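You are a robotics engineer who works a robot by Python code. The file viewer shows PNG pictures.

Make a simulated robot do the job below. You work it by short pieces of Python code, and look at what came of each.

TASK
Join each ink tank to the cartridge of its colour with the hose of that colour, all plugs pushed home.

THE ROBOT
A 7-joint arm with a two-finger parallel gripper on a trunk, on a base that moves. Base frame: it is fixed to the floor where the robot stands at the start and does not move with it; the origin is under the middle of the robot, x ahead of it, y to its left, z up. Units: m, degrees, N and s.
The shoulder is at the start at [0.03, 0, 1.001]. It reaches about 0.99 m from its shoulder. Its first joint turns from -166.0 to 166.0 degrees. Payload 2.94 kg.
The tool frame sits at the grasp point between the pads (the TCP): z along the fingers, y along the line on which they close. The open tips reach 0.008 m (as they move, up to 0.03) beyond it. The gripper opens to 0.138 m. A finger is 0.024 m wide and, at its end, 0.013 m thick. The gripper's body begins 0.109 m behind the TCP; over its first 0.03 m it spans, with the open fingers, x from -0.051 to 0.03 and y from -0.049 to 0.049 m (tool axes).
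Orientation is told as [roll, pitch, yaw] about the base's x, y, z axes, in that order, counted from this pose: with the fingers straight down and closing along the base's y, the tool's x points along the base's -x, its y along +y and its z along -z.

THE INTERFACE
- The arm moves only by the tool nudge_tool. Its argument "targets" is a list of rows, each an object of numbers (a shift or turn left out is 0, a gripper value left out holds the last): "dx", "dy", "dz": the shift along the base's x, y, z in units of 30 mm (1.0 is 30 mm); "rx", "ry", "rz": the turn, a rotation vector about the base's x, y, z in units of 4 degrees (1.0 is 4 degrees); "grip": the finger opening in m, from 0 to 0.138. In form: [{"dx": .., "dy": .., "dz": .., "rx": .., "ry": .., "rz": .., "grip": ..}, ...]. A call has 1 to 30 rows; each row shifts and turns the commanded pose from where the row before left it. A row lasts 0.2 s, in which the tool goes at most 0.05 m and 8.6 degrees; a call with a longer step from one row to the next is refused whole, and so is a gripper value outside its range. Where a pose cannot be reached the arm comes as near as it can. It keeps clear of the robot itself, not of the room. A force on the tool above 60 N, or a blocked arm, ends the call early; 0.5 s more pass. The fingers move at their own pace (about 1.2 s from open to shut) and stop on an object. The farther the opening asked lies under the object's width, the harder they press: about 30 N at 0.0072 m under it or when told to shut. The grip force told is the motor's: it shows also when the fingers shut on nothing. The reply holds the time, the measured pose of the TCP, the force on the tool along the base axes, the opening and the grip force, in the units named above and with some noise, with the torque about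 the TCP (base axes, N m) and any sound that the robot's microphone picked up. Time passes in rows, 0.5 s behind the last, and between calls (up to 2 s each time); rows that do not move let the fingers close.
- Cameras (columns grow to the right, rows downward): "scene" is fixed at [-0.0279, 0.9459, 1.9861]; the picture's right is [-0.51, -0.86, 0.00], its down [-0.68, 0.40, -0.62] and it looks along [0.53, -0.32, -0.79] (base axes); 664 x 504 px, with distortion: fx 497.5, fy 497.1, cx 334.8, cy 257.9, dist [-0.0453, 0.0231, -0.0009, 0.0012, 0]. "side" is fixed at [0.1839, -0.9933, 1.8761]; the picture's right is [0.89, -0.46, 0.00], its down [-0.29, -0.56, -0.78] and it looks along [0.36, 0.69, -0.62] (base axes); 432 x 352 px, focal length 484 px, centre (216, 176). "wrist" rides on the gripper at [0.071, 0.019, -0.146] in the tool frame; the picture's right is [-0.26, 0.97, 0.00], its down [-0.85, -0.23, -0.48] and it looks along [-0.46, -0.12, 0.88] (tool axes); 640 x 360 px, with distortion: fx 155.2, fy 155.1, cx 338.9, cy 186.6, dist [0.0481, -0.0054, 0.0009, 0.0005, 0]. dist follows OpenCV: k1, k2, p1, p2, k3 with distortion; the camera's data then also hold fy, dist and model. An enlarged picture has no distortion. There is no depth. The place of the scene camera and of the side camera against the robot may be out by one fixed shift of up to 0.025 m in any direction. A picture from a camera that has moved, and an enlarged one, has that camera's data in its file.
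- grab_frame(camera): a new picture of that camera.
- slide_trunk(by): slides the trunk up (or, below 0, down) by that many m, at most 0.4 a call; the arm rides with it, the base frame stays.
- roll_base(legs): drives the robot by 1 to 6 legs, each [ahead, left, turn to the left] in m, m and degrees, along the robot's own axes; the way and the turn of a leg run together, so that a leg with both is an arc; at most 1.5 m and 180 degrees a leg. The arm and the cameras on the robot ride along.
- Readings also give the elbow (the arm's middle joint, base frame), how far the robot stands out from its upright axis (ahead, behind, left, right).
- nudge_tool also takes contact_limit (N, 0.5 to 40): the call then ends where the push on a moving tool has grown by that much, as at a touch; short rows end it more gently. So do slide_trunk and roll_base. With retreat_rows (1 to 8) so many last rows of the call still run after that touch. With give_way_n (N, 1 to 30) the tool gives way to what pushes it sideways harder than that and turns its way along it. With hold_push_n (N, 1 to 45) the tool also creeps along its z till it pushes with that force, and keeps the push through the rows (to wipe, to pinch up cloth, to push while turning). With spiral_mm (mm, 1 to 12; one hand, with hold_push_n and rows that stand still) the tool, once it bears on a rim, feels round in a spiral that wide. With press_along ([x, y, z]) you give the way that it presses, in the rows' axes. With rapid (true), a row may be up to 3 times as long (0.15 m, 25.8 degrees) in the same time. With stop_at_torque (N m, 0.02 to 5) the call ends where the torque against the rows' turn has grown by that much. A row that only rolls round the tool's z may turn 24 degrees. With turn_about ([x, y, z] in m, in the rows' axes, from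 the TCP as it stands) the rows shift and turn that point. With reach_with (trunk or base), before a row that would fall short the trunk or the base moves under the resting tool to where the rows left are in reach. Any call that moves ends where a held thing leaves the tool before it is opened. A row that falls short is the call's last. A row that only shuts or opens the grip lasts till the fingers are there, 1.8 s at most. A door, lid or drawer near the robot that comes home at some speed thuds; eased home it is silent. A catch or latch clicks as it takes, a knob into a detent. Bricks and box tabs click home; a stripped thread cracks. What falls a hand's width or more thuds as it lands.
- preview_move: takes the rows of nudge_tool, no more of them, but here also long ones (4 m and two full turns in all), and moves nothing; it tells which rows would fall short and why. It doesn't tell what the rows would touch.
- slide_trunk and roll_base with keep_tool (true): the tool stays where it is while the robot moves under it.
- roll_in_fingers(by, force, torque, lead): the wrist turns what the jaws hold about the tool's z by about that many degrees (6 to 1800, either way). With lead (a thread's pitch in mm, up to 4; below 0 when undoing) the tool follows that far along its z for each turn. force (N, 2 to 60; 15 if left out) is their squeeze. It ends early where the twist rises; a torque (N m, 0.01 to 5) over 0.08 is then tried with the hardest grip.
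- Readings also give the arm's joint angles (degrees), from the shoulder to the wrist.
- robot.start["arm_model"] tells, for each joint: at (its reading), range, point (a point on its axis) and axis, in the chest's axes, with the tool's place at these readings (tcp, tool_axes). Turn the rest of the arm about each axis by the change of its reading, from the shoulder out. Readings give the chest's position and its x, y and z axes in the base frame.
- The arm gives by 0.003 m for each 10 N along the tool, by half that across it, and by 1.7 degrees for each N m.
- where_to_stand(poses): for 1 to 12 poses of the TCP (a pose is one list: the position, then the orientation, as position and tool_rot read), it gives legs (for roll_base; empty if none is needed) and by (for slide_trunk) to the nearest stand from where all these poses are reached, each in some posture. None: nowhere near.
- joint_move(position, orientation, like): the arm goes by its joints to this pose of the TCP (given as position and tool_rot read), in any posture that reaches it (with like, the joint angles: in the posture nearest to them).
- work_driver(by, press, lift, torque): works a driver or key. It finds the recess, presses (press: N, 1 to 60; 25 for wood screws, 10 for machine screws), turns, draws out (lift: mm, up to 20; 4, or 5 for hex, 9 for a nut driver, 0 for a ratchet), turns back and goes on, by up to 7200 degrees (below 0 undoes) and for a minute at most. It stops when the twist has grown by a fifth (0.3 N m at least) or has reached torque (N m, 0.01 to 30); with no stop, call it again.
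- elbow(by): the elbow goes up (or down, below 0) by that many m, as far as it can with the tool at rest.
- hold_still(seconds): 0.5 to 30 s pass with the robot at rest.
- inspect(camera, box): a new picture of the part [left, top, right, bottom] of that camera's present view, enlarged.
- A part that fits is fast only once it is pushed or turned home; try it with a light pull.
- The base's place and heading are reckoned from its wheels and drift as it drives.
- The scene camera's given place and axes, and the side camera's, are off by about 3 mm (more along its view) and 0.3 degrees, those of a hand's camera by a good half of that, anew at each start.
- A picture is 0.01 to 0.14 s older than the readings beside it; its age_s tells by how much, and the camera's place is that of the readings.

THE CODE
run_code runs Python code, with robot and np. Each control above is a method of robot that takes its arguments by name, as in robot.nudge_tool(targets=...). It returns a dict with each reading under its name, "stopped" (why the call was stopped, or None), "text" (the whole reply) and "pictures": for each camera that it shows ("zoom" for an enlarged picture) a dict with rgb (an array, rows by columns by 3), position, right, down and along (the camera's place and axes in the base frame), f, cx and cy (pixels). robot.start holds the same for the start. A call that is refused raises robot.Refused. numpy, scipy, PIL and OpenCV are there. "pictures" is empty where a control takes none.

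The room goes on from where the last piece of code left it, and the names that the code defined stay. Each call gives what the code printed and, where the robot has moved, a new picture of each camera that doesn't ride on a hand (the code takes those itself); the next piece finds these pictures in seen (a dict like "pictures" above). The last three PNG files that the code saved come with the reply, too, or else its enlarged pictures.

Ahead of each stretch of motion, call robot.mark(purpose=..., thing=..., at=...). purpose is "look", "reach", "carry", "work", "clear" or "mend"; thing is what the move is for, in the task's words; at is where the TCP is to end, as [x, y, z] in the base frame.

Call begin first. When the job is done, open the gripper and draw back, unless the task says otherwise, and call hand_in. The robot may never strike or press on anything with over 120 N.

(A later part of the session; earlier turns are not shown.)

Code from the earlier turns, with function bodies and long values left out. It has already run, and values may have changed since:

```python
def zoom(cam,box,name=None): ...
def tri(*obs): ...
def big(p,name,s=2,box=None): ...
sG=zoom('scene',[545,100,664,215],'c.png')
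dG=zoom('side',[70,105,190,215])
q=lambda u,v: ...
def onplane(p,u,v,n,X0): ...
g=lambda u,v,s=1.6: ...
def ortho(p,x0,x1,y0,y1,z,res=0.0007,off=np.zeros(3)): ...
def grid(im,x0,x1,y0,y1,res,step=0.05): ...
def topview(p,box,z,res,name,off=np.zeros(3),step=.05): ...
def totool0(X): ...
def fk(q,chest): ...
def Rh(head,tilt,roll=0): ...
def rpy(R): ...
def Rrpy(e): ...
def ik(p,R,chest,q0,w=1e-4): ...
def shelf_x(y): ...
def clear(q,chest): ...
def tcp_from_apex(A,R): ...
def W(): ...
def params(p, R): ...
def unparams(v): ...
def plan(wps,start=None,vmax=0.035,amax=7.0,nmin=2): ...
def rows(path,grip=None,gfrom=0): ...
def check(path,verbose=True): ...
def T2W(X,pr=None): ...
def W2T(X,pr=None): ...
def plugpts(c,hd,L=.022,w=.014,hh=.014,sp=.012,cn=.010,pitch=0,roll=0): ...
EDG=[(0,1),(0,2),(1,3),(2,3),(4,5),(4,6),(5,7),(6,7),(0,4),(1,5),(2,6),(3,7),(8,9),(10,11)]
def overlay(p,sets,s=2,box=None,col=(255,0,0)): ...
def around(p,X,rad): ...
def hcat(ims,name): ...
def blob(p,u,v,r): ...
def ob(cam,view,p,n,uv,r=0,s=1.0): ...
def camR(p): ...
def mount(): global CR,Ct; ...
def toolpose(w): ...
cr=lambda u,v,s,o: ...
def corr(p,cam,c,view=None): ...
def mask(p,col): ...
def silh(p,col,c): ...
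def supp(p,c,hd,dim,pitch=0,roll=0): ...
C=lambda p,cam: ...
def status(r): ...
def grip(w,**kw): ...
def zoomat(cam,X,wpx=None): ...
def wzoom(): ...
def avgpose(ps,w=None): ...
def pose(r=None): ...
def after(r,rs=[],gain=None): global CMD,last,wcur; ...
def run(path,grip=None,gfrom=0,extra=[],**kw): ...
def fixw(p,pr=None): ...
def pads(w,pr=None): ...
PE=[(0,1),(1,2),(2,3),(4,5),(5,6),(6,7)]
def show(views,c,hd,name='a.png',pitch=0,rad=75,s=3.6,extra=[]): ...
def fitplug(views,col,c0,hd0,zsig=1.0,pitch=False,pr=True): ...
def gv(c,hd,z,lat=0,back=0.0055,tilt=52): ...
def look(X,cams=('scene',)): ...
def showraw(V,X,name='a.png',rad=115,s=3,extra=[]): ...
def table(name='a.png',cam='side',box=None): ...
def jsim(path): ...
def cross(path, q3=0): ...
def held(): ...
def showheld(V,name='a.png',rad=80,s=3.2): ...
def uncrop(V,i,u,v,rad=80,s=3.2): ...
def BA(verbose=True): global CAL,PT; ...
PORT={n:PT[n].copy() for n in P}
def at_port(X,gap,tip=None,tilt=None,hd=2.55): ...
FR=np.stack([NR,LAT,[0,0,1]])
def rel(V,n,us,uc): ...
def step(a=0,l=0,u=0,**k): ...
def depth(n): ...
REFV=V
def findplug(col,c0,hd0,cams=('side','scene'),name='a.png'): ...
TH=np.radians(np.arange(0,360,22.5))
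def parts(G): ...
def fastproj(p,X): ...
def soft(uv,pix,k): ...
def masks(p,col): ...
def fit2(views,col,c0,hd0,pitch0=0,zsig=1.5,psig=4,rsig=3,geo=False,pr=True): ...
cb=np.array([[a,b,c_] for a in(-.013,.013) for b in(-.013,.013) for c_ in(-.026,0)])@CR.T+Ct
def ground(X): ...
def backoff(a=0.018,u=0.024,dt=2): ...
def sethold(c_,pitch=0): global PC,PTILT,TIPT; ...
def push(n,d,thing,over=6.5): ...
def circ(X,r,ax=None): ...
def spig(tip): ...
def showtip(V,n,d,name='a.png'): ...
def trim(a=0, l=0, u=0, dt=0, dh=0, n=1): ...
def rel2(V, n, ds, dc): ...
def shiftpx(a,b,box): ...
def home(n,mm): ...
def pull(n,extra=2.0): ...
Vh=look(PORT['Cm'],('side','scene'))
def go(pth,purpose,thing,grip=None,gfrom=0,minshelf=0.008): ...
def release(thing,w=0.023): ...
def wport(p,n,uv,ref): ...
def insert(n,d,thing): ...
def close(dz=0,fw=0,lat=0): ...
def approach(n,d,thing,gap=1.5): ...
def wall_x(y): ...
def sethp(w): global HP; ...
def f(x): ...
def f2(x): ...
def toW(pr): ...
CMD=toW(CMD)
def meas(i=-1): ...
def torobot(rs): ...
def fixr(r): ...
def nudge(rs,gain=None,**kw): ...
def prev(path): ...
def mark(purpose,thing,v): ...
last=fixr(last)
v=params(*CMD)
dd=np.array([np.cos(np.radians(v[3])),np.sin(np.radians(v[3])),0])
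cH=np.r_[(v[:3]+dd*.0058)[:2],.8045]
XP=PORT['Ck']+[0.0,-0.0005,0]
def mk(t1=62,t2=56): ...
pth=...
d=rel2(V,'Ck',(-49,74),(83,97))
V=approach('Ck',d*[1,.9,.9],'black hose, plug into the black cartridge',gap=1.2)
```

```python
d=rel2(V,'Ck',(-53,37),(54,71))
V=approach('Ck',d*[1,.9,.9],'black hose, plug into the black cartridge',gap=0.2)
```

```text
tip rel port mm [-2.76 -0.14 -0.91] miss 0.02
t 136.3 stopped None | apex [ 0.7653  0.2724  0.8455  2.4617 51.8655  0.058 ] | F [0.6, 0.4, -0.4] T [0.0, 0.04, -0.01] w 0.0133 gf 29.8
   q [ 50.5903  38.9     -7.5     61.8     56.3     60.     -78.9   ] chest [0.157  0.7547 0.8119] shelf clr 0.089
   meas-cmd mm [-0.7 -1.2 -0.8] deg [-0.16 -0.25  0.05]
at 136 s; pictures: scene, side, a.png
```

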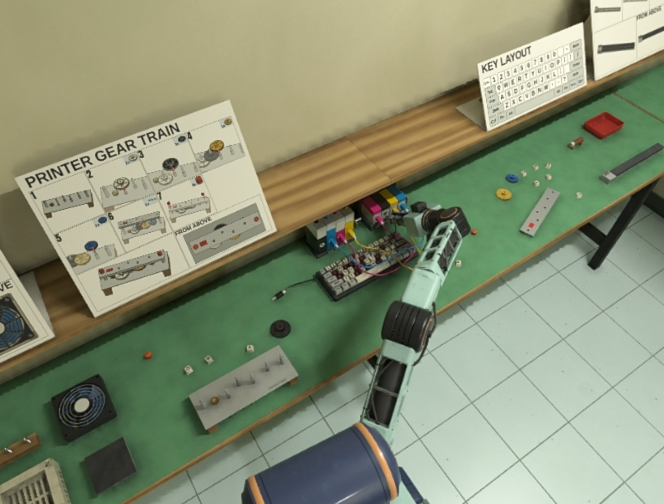

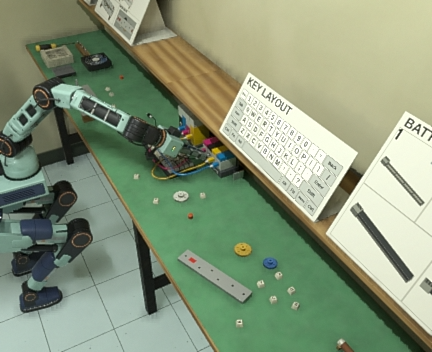

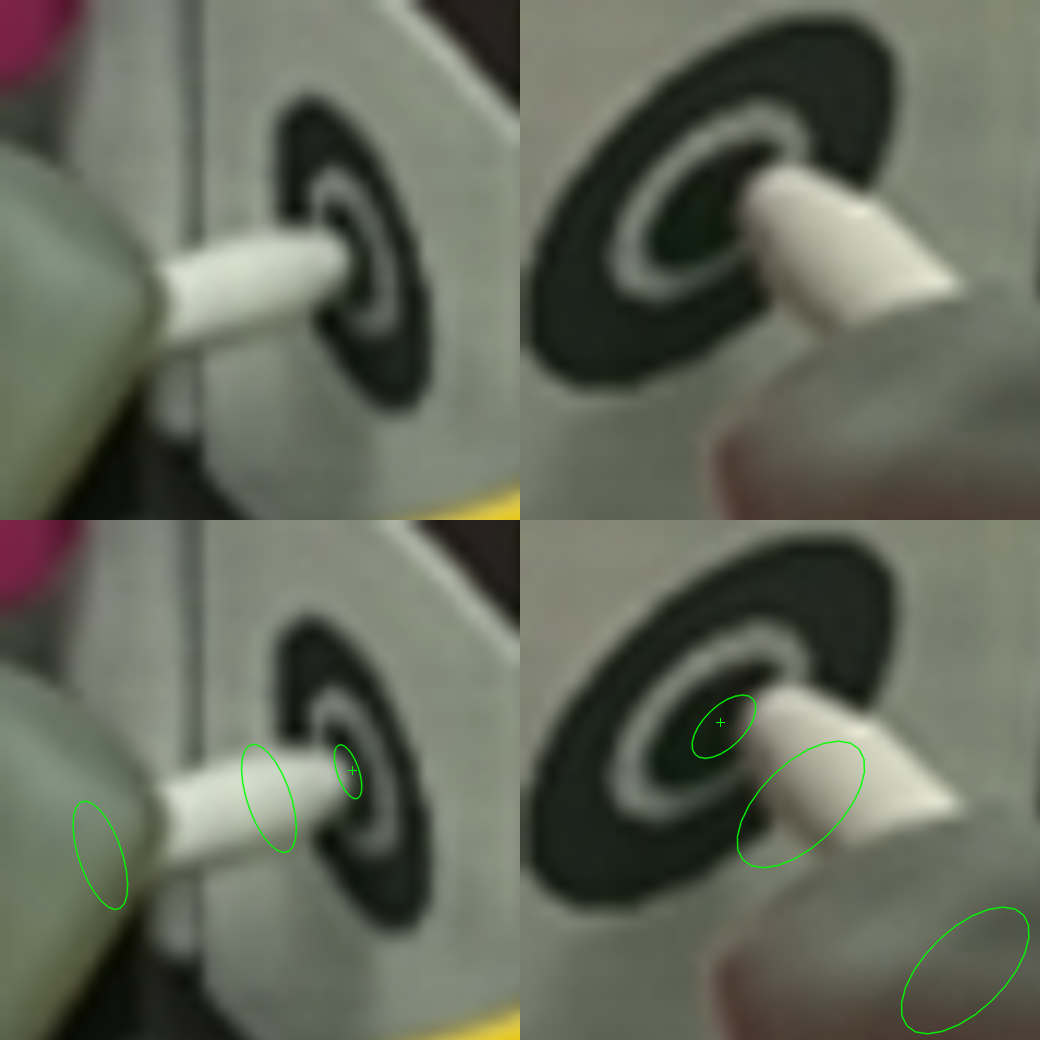

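```python
d=rel2(V,'Ck',(-15,6),(58,-4))
def pull(n,extra=2.8):
    F=-(FR@np.array(last['force']))[0];b=F*0.40+extra
    nudge([step(-b/3)]*3+[{},{}],gain=0);depth(n)
ok=insert('Ck',d*[1,.8,.8],'black hose, plug into the black cartridge')
V=look(PORT['Ck'],('side','scene'));showraw(V,PORT['Ck'],'a.png',rad=75,s=3.3)
if not ok: showtip(V,'Ck',[0,0,0],'b.png')
sK=zoom('scene',[240,200,420,337]);topview(C(sK,'scene'),(0.55,0.9,0.2,0.85),0.804,0.0006,'c.png')
```

```text
tip rel port mm [-1.4  -1.11  0.84] miss 0.05
t 137.8 stopped None | apex [ 0.7723  0.2736  0.8448  2.4617 51.8655  0.058 ] | F [-3.0, 1.3, -1.4] T [0.02, 0.17, 0.05] w 0.0133 gf 30.5
   q [ 50.0903  39.5     -7.6     60.5     55.7     60.2    -77.8   ] chest [0.1568 0.7548 0.8119] shelf clr 0.083
   meas-cmd mm [-2.5 -0.9  0.6] deg [ 0.05 -0.41  0.13]
   tip meas [3.4 0.7 1.9] cmd [5.9 1.4 1.6] F(port axes) [-2.9  1.4 -1.4]
t 139.5 stopped None | apex [ 0.7863  0.2742  0.8448  2.4617 51.8655  0.058 ] | F [-15.6, 6.6, -0.5] T [0.09, 0.28, 0.09] w 0.0133 gf 30.4
   q [ 49.3903  40.8     -7.8     58.1     55.      60.5    -76.    ] chest [0.1559 0.7555 0.8125] shelf clr 0.073
   >> heard: snap
   meas-cmd mm [-7.8 -0.3 -0.4] deg [-0.05 -0.81  0.27]
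   tip meas [12.1  1.5  0.7] cmd [19.9  1.4  1.6] F(port axes) [-15.3   7.3  -0.5]
t 140.6 stopped None | apex [ 0.7774  0.2738  0.8448  2.4617 51.8655  0.058 ] | F [0.7, -2.6, -0.5] T [-0.07, 0.01, -0.14] w 0.0133 gf 30.0
   q [ 49.4903  39.8     -7.4     60.2     55.8     59.1    -77.4   ] chest [0.1584 0.7541 0.8116] shelf clr 0.075
   >> mean force: [0.1, -1.77, -1.19]
   meas-cmd mm [ 0.6 -0.   0.2] deg [-0.36 -0.04 -0.07]
   tip meas [11.5  1.2  1.7] cmd [11.   1.4  1.6] F(port axes) [ 0.  -1.8 -1.2]
at 141 s; pictures: scene, side, a.png, c.png
```

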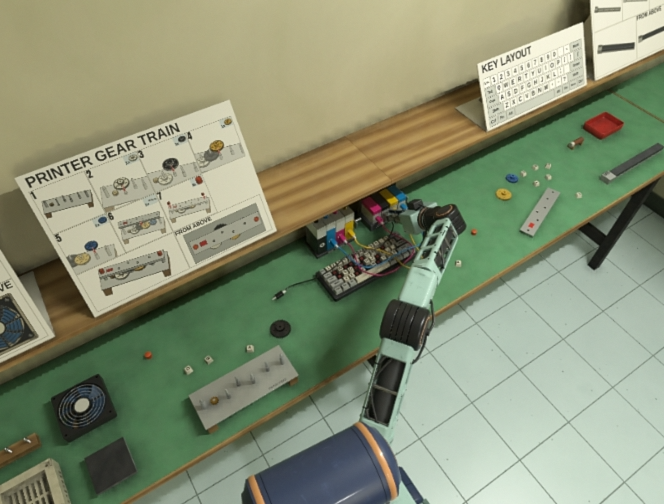

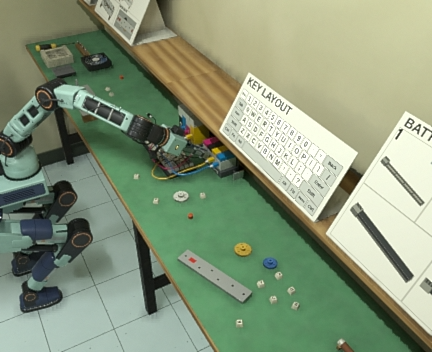

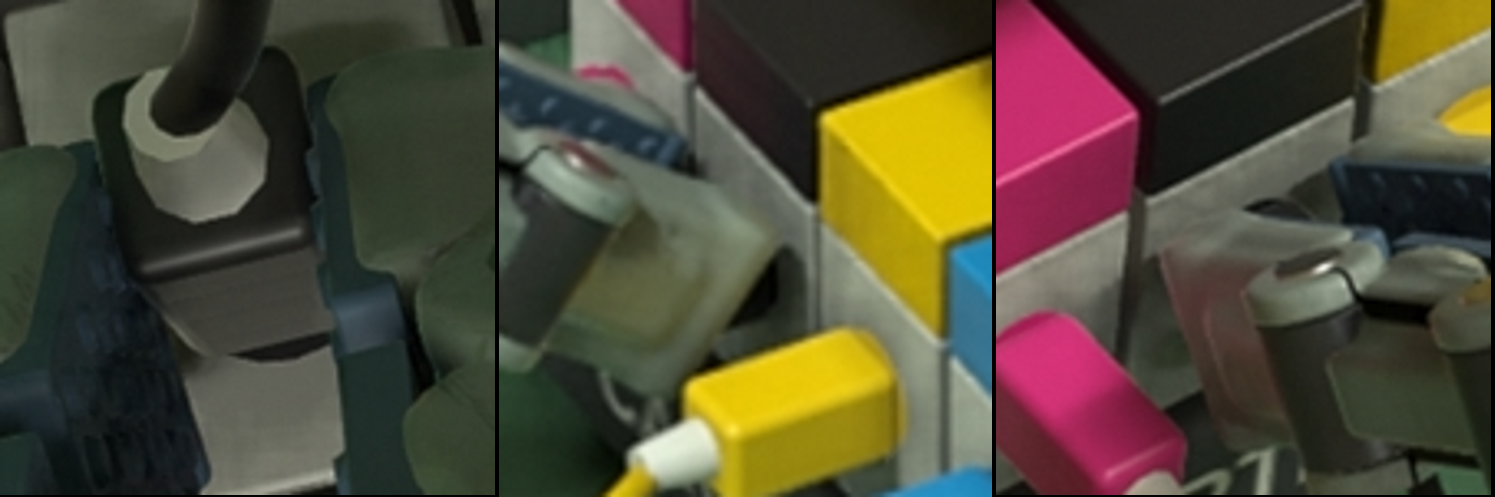

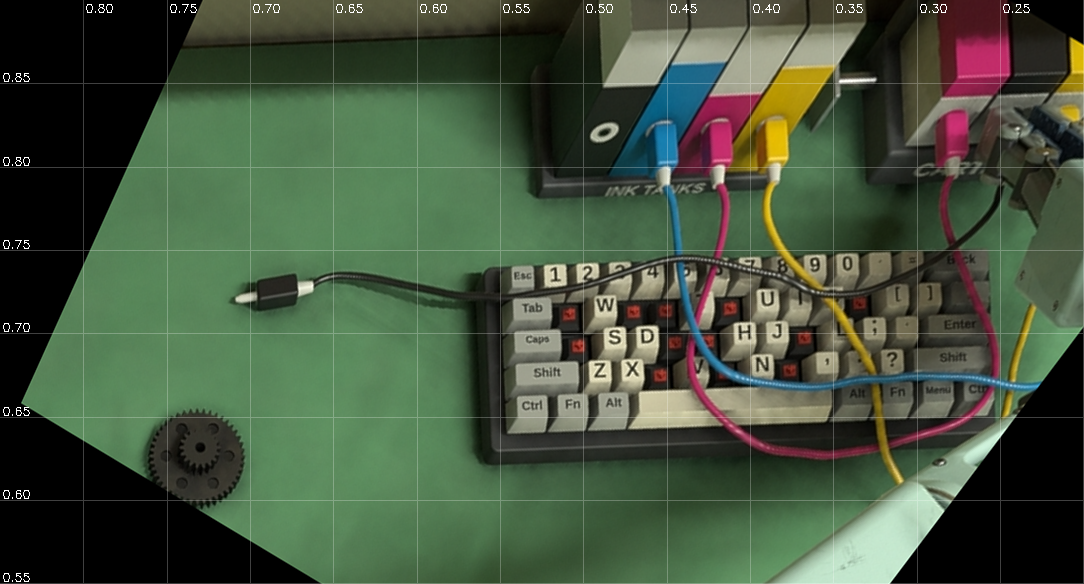

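```python
nudge([step(-2.2,-.5,-.2),{},{}],gain=0);depth('Ck')
c0=[.725,.684,.805]
Vk=[C(zoomat(k,c0),k) for k in('side','scene')];cK2,hK2,pK2=fit2(Vk,'k',c0,100);show(Vk,cK2,hK2,'c.png',pitch=pK2,rad=90,s=3.2)
Xb=T2W([0,0,-.14])[0]
box=T2W([[x,y,z] for x in(-.03,.03) for y in(-.05,.05) for z in(-.175,-.112)])
Vg=[C(zoomat('scene',Xb,90),'scene'),C(zoomat('side',Xb,80),'side')]
hcat([overlay(p,[(box,EDG[:12])],k) for p,k in zip(Vg,(1.2,1.7))],'a.png')
box0=T2W([[x,y,z] for x in(-.03,.03) for y in(-.05,.05) for z in(-.175,-.112)],pose(robot.start))
hcat([overlay(p,[(box0,EDG[:12])],k) for p,k in zip([C(sG,'scene'),C(dG,'side')],(1.2,1.7))],'b.png')
```

```text
t 141.3 stopped None | apex [ 0.7752  0.2732  0.8446  2.4617 51.8655  0.058 ] | F [4.9, -1.4, -0.3] T [-0.04, -0.04, -0.11] w 0.0133 gf 29.9
   q [ 49.8903  40.1     -7.1     59.9     56.1     59.5    -78.    ] chest [0.1585 0.7542 0.8116] shelf clr 0.076
   >> mean force: [4.91, -1.3, -0.24]
   meas-cmd mm [ 3.1 -0.1 -0.2] deg [ 0.03  0.2  -0.06]
   tip meas [11.8  0.7  1.3] cmd [8.8 0.9 1.4] F(port axes) [ 4.8 -1.5 -0.2]
plug [0.723  0.6849 0.8057] hd 91.6 pitch -13.3 roll -18.8 shifts mm [-0.7 -0.8  0.3 -0.4]
at 141 s; pictures: scene, side, c.png, a.png, b.png
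```

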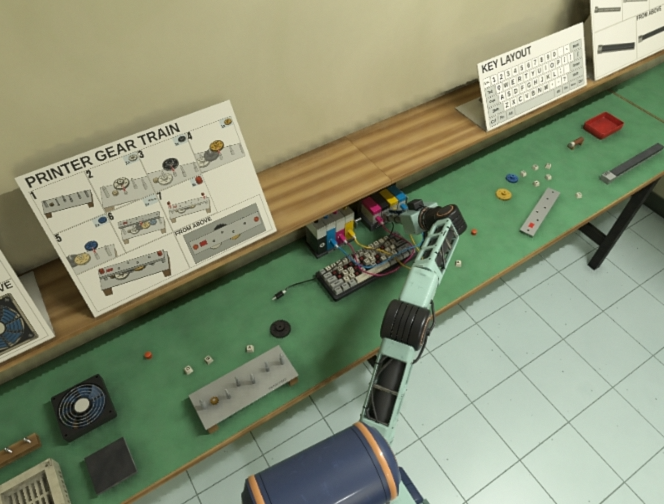

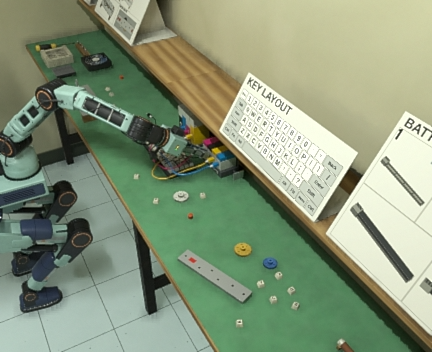

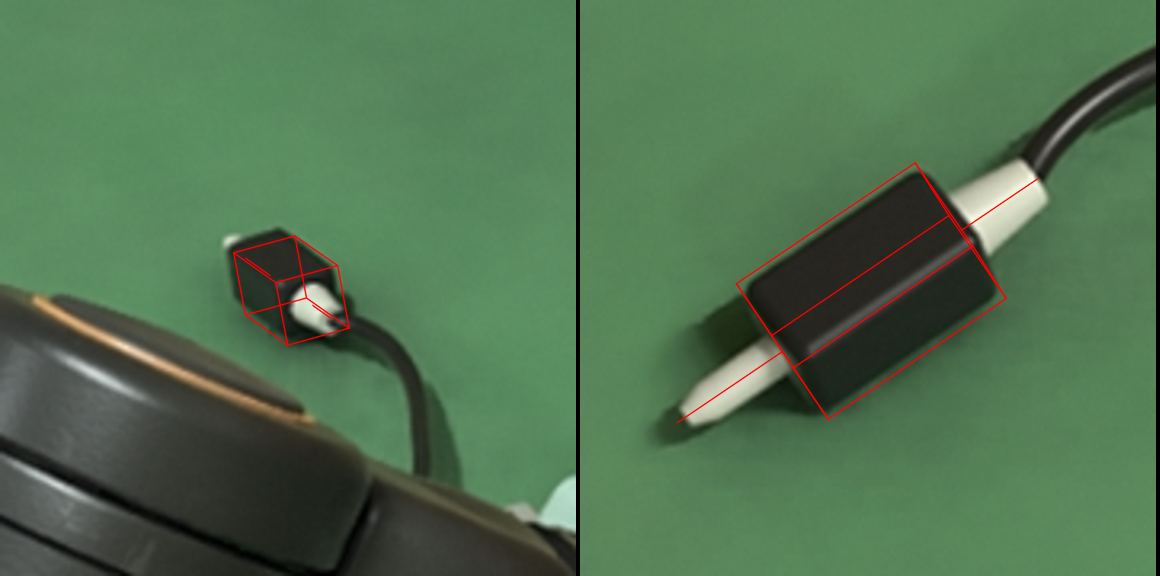

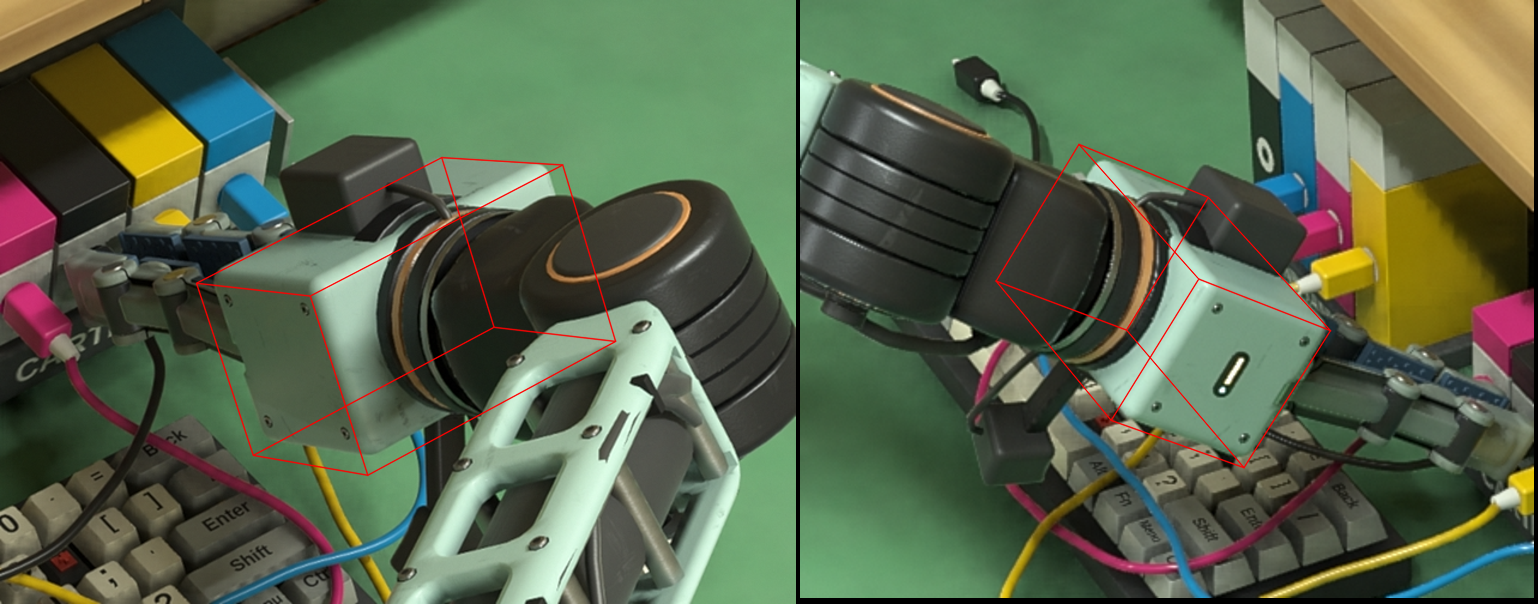

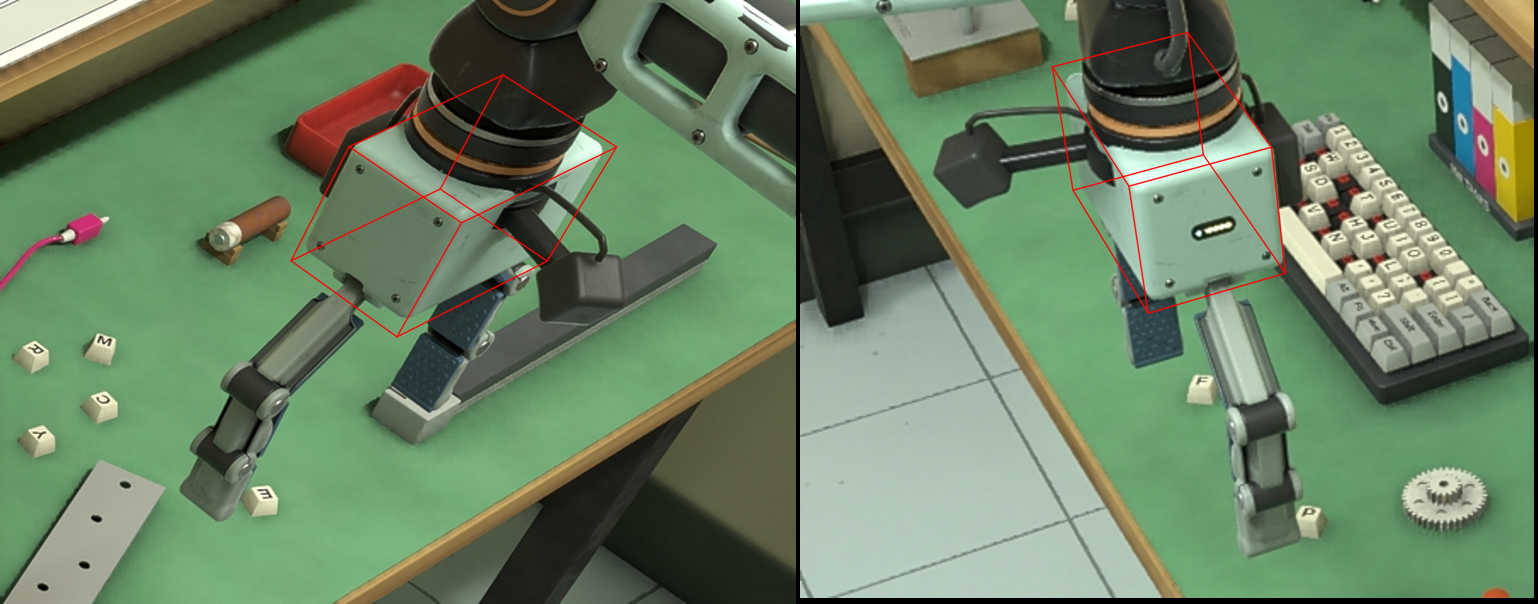

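```python
bs=[[int(x) for x in around(p,cK2,90)] for p in Vk]
tp=tri((Vk[0],*cr(230,243,3.2,bs[0][:2])),(Vk[1],*cr(108,416,3.2,bs[1][:2])));cn=tri((Vk[0],*cr(331,321,3.2,bs[0][:2])),(Vk[1],*cr(455,180,3.2,bs[1][:2])))
dd=tp[0]-cn[0];print(tp,cn,np.linalg.norm(dd),np.degrees([np.arctan2(dd[1],dd[0]),np.arcsin(dd[2]/np.linalg.norm(dd))]))
cK2,hK2,pK2=fit2(Vk[1:],'k',c0,100,zsig=.1,psig=.1,rsig=.1);show(Vk,cK2,hK2,'c.png',pitch=pK2,rad=90,s=3.2)
gx=np.array([[x,y,z] for x in np.linspace(-.03,.03,7) for y in(-.05,.05) for z in np.linspace(-.173,-.109,9)])
ring=np.array([[.036*np.cos(a),.036*np.sin(a),z] for a in TH for z in np.linspace(-.3,-.175,8)])
def tankclr(pr):
    X=(T2W(np.vstack([gx,ring,cb]),pr)-PORT['Tk'])@FR.T;lo=np.array([0,-.112,-.06]);hi=np.array([.09,.016,.076])
    return np.linalg.norm(np.maximum(0,np.maximum(lo-X,X-hi)),axis=1).min()
for tl in(45,47):
    print(tl,[(hd,round(float(tankclr(unparams(gv(cK2,hd,.8,0,.0066,tl)))),4)) for hd in(84,88,92,96,100,104)])
```

```text
(array([0.7195, 0.7087, 0.8044]), [8.170335614522513e-05, 8.170335614528041e-05]) (array([0.7238, 0.6642, 0.81  ]), [0.0001543810560046298, 0.00015438105600467592]) 0.04510071215433875 [95.4874 -7.0654]
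plug [0.7247 0.6842 0.805 ] hd 99.9 pitch -0.1 roll -0.1 shifts mm [-0.1  1. ] 
45 [(84, 0.0287), (88, 0.018), (92, 0.0082), (96, 0.0078), (100, 0.0117), (104, 0.0104)]
47 [(84, 0.0286), (88, 0.0176), (92, 0.0063), (96, 0.0016), (100, 0.0062), (104, 0.0073)]
at 141 s; pictures: c.png
```

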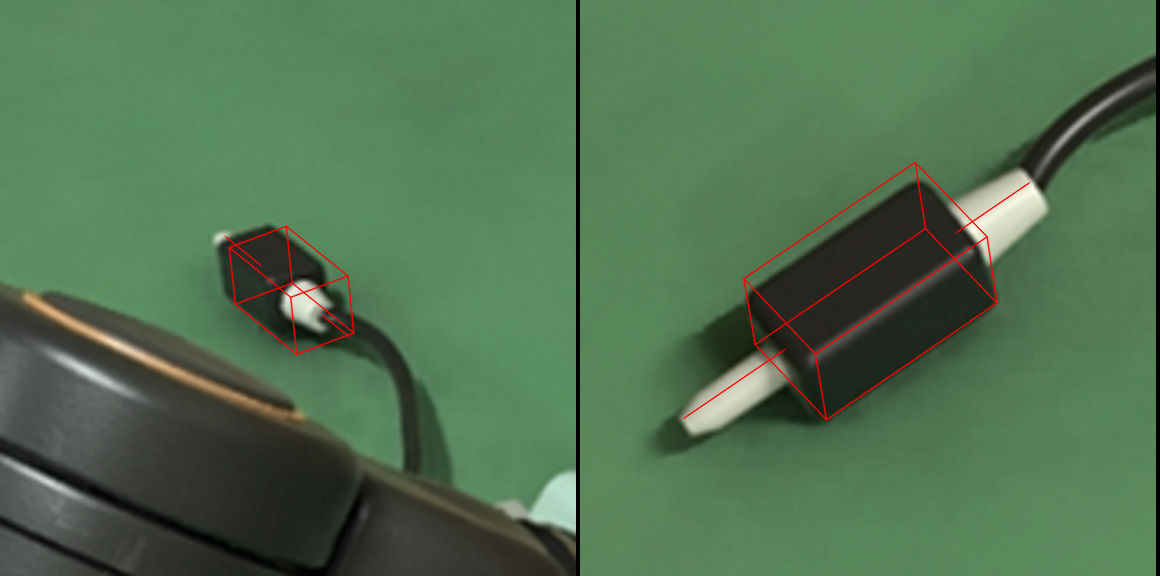

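```python
cK2=np.array([0.7219,0.6845,0.8070]);hK2=95.5;pK2=-7
G=gv(cK2,86,0.8003,0,.0068,45);sethp(.027)
def mk(): return plan([backoff(.014,.026,0),[0.745,0.40,0.892,18,50],[0.725,0.58,0.862,52,51],gv(cK2,80,0.832,.002,.026,52),gv(cK2,86,0.812,0,.011,47.5),G],vmax=.035)
pth=mk();check(pth,False);print(cross(pth),min(tankclr(p_) for p_ in pth),prev(pth))
assert min(clear(q_,np.array(last['chest position'])) for q_ in jsim(pth))>.008 and prev(pth).startswith('every')
release('black hose, plug in the cartridge',0.0188)
go(mk(),'reach','black hose, second plug',0.027,3,minshelf=.005)
V=look(cK2,('side','scene'));showraw(V,cK2,rad=90,s=2.8,extra=[(plugpts(cK2,hK2,.024,.013,.013,pitch=pK2),EDG),(pads(.027),PE)]);table('b.png','scene',[220,170,460,352]);
```

```text
rows 17 ikerr 0.000 shelf -0.001 wall 0.106 ground 0.020 q end [  34.   37.    9.   68.   36.   94. -115.]
[] 0.026023238702710855 every row is in reach
Traceback (most recent call last):
  File "code88", line 5, in <module>
    assert min(clear(q_,np.array(last['chest position'])) for q_ in jsim(pth))>.008 and prev(pth).startswith('every')
           ^^^^^^^^^^^^^^^^^^^^^^^^^^^^^^^^^^^^^^^^^^^^^^^^^^^^^^^^^^^^^^^^^^^^^^^^^^^^^^^^^^^^^^^^^^^^^^^^^^^^^^^^^^
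AssertionError
at 141 s; pictures: scene, side
```

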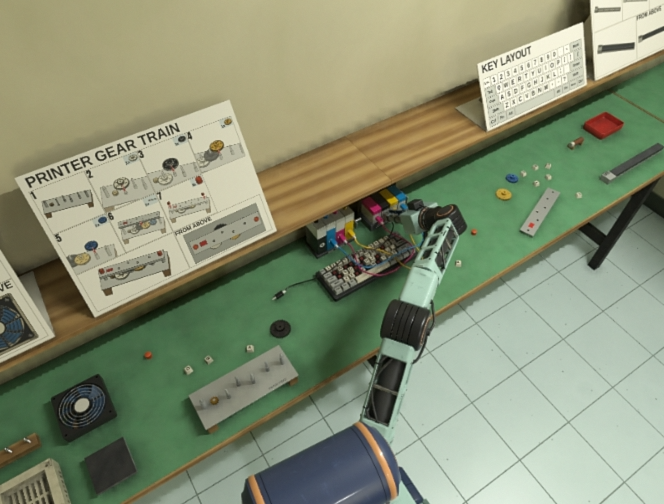

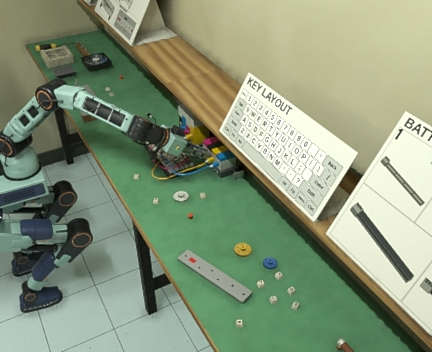

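```python
G=gv(cK2,86,0.8003,0,.0068,45.5)
def mk(): return plan([backoff(.014,.026,0),[0.745,0.40,0.892,18,51],[0.722,0.58,0.858,48,54],gv(cK2,72,0.825,.003,.034,52.5),gv(cK2,84,0.815,0,.013,49.5),G],vmax=.035)
pth=mk();check(pth,True);print(cross(pth),min(tankclr(p_) for p_ in pth),prev(pth));print([round(T2W(cb,p_)[:,2].min(),3) for p_ in pth])
```

```text
0 [ 0.775  0.273  0.845  2.462 51.866  0.058] [ 50.  40.  -7.  60.  56.  60. -78.] ik 0.000 shelf 0.079 wall 0.107 ground 0.050
1 [ 0.769  0.273  0.856  2.462 51.866  0.03 ] [ 50.  39.  -8.  60.  56.  61. -77.] ik 0.000 shelf 0.083 wall 0.113 ground 0.035
2 [ 0.757  0.279  0.877  3.19  51.802  0.   ] [ 51.  37.  -8.  60.  55.  63. -77.] ik 0.000 shelf 0.093 wall 0.125 ground 0.056
3 [ 0.752  0.312  0.885  6.981 51.505  0.   ] [ 50.  34.  -7.  64.  55.  65. -79.] ik 0.000 shelf 0.095 wall 0.126 ground 0.065
4 [ 0.75   0.346  0.889 11.031 51.242  0.   ] [ 50.  31.  -6.  68.  54.  66. -81.] ik 0.000 shelf 0.094 wall 0.125 ground 0.069
5 [ 0.747  0.38   0.892 15.292 51.047  0.   ] [ 49.  28.  -5.  71.  54.  68. -84.] ik 0.000 shelf 0.091 wall 0.125 ground 0.071
6 [ 0.743  0.414  0.892 19.946 51.049  0.   ] [ 48.  26.  -4.  74.  54.  69. -87.] ik 0.000 shelf 0.089 wall 0.125 ground 0.071
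7 [ 0.739  0.448  0.889 24.797 51.484  0.   ] [ 48.  24.  -2.  78.  54.  71. -90.] ik 0.000 shelf 0.087 wall 0.126 ground 0.068
8 [ 0.735  0.482  0.883 29.845 52.182  0.   ] [ 48.  23.  -1.  81.  55.  72. -94.] ik 0.000 shelf 0.083 wall 0.127 ground 0.059
9 [ 0.731  0.515  0.876 35.25  52.97   0.   ] [ 47.  22.   1.  84.  55.  74. -98.] ik 0.000 shelf 0.077 wall 0.128 ground 0.052
10 [ 0.727  0.549  0.867 41.272 53.675  0.   ] [  47.   22.    2.   86.   55.   76. -102.] ik 0.000 shelf 0.068 wall 0.130 ground 0.045
11 [ 0.722  0.58   0.858 47.893 54.     0.   ] [  46.   23.    4.   87.   54.   78. -106.] ik 0.000 shelf 0.056 wall 0.132 ground 0.036
12 [ 0.717  0.605  0.849 54.531 53.852  0.   ] [  45.   24.    5.   86.   52.   81. -109.] ik 0.000 shelf 0.043 wall 0.134 ground 0.027
13 [ 0.713  0.626  0.839 61.16  53.473  0.   ] [  44.   26.    6.   84.   50.   84. -111.] ik 0.000 shelf 0.032 wall 0.137 ground 0.038
14 [ 0.709  0.644  0.83  67.777 52.926  0.   ] [  42.   29.    7.   82.   48.   87. -113.] ik 0.000 shelf 0.024 wall 0.139 ground 0.031
15 [ 0.71   0.657  0.823 74.378 52.213  0.   ] [  40.   32.    8.   78.   45.   90. -115.] ik 0.000 shelf 0.021 wall 0.138 ground 0.026
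16 [ 0.717  0.666  0.819 80.881 50.903  0.   ] [  38.   36.    9.   71.   42.   94. -115.] ik 0.000 shelf 0.021 wall 0.123 ground 0.026
17 [ 0.721  0.675  0.81  85.09  47.993  0.   ] [  35.   38.    9.   67.   38.   95. -115.] ik 0.000 shelf 0.021 wall 0.109 ground 0.026
18 [ 0.721  0.678  0.8   86.    45.5    0.   ] [  34.   37.    9.   68.   36.   94. -116.] ik 0.000 shelf 0.022 wall 0.106 ground 0.020
rows 18 ikerr 0.000 shelf 0.021 wall 0.106 ground 0.020 q end [  34.   37.    9.   68.   36.   94. -116.]
[] 0.02600295679329502 every row is in reach
[np.float64(0.892), np.float64(0.903), np.float64(0.924), np.float64(0.933), np.float64(0.938), np.float64(0.941), np.float64(0.941), np.float64(0.937), np.float64(0.929), np.float64(0.919), np.float64(0.908), np.float64(0.899), np.float64(0.89), np.float64(0.881), np.float64(0.874), np.float64(0.869), np.float64(0.869), np.float64(0.869), np.float64(0.867)]
at 141 s; pictures: scene, side
```

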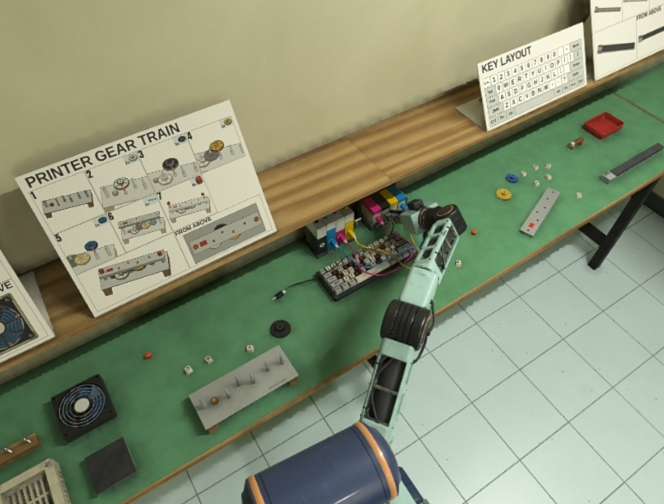

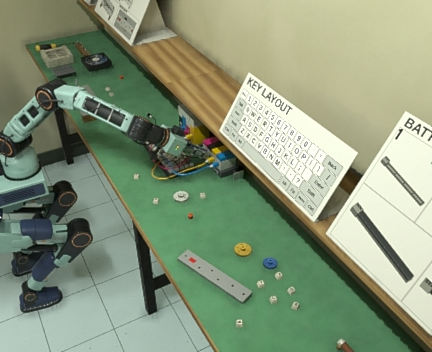

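```python
release('black hose, plug in the cartridge',0.0188)
go(mk(),'reach','black hose, second plug',0.027,3,minshelf=.005)
V=look(cK2,('side','scene'));showraw(V,cK2,rad=90,s=2.8,extra=[(plugpts(cK2,hK2,.024,.013,.013,pitch=pK2),EDG),(pads(.027),PE)]);table('b.png','scene',[220,170,460,352]);
```

```text
t 142.3 stopped None | apex [ 0.7762  0.2732  0.8446  2.4584 51.9252  0.0273] | F [0.5, -0.3, -0.1] T [-0.06, -0.02, 0.05] w 0.0185 gf 0.0
   q [ 49.9903  40.1     -7.1     59.9     56.      59.5    -77.9   ] chest [0.1582 0.7543 0.8116] shelf clr 0.077
   >> mean force: [0.35, -0.01, -0.21]
   meas-cmd mm [ 3.2 -0.1 -0.1] deg [-0.01  0.2  -0.1 ]
rows 18 ikerr 0.000 shelf 0.021 wall 0.106 ground 0.020 q end [  34.   37.    9.   68.   36.   94. -115.]
every row is in reach
t 146.4 stopped None | apex [ 0.7212  0.6775  0.8004 86.0278 45.4951 -0.0035] | F [-0.3, 0.3, -1.0] T [0.01, 0.01, 0.0] w 0.0271 gf 0.1
   q [  34.8903   37.2      10.9      68.4      35.2      93.5    -115.2   ] chest [0.1582 0.7543 0.8116] shelf clr 0.022
   meas-cmd mm [-1.1 -1.1  0.3] deg [ 0.14 -0.02 -0.02]
at 146 s; pictures: scene, side, a.png, b.png
```

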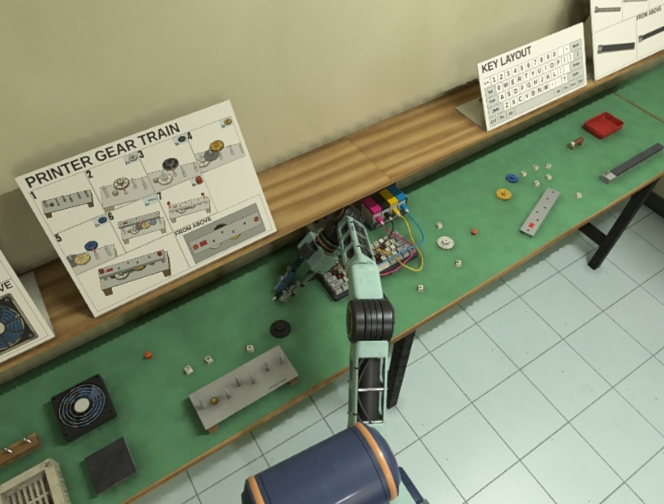

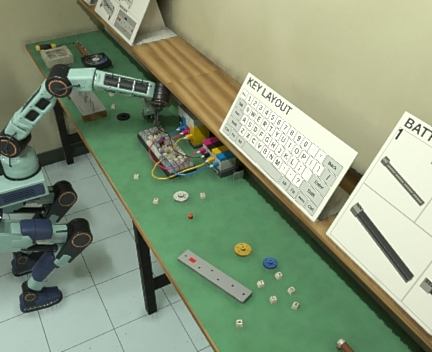

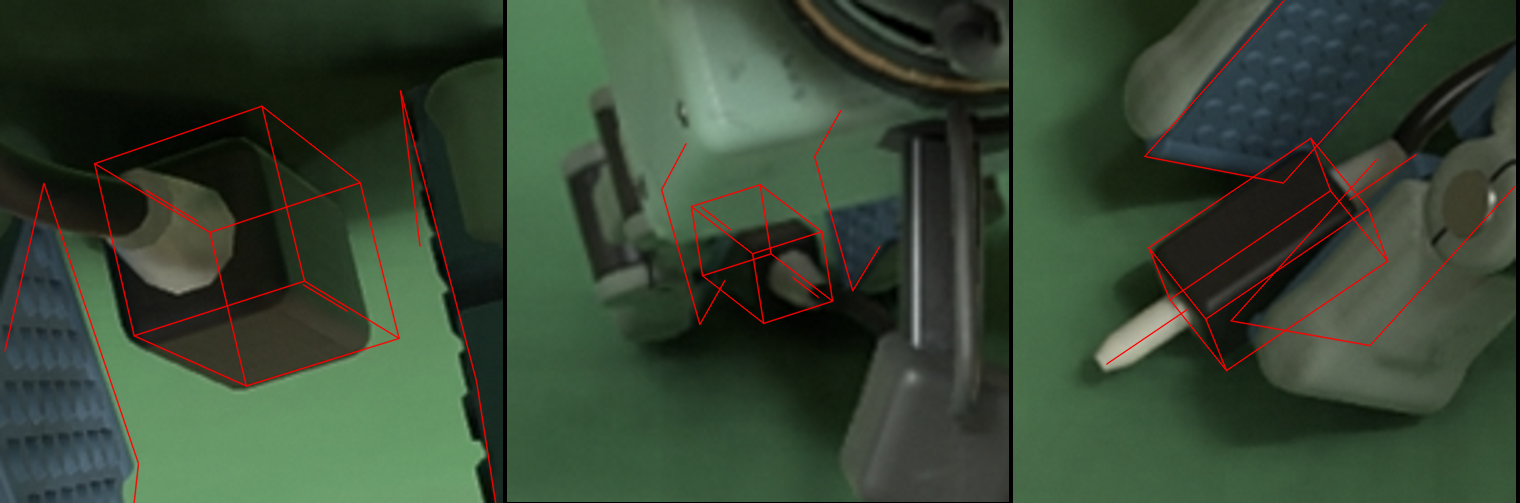

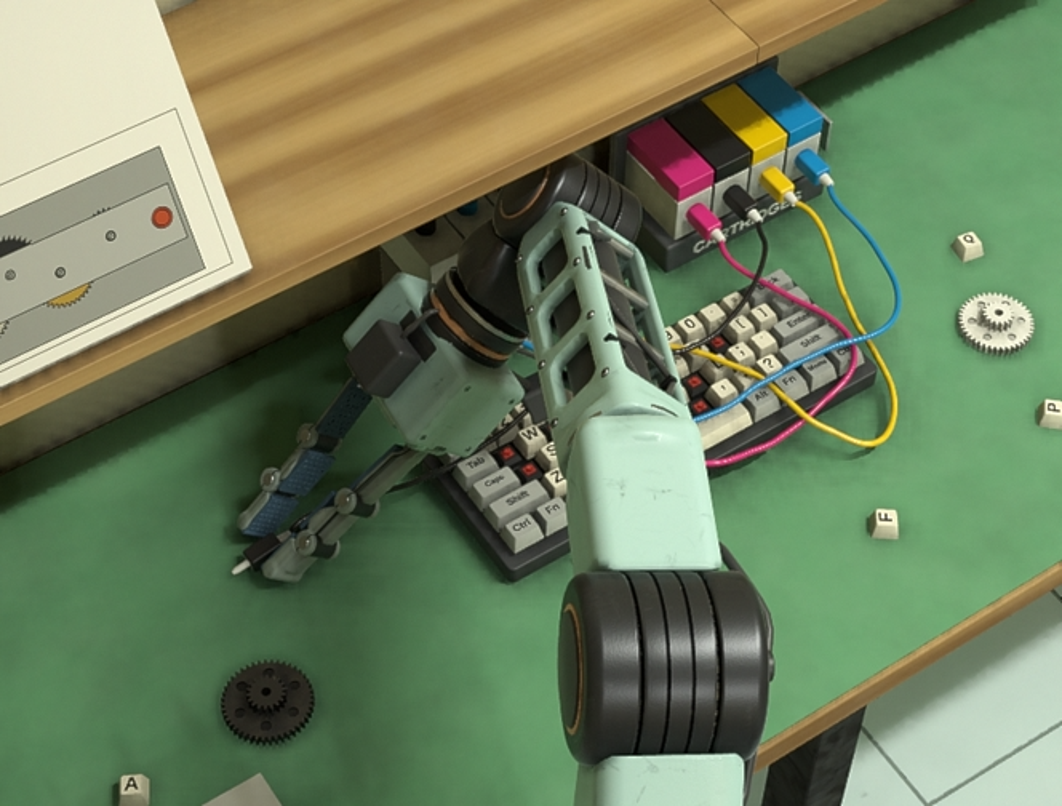

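```python
close(0.0,0.0012)
v=params(*CMD);dd=np.array([np.cos(np.radians(v[3])),np.sin(np.radians(v[3])),0])
cH=np.r_[(v[:3]+dd*.007)[:2],.807];sethold(cH,-7);sethp(.013)
V=look(cH,('scene',));show(V,cH,v[3],pitch=-7,rad=80,s=4.3)
def bright(p,k): d=dict(p);d['rgb']=np.clip(p['rgb']*k,0,255).astype('uint8');return d
hcat([overlay(p,[],4,[255,150,375,290]) for p in(REFV[0],bright(V[0],2.0),Vh[0])],'b.png')
```

```text
t 147.2 stopped None | apex [ 0.7211  0.6786  0.8002 86.0354 45.4815 -0.0203] | F [0.6, 0.0, 0.4] T [-0.02, -0.04, -0.03] w 0.0133 gf 29.7
   q [  34.8903   37.2      10.9      68.5      35.2      93.2    -115.2   ] chest [0.1582 0.7543 0.8116] shelf clr 0.022
   meas-cmd mm [-0.9 -0.5 -1. ] deg [ 0.04 -0.07 -0.08]
PC [0.0022 0.     0.0297] PTILT 52.48148862368616 TIP [-0.0128  0.      0.0493]
at 147 s; pictures: scene, side, a.png, b.png
```

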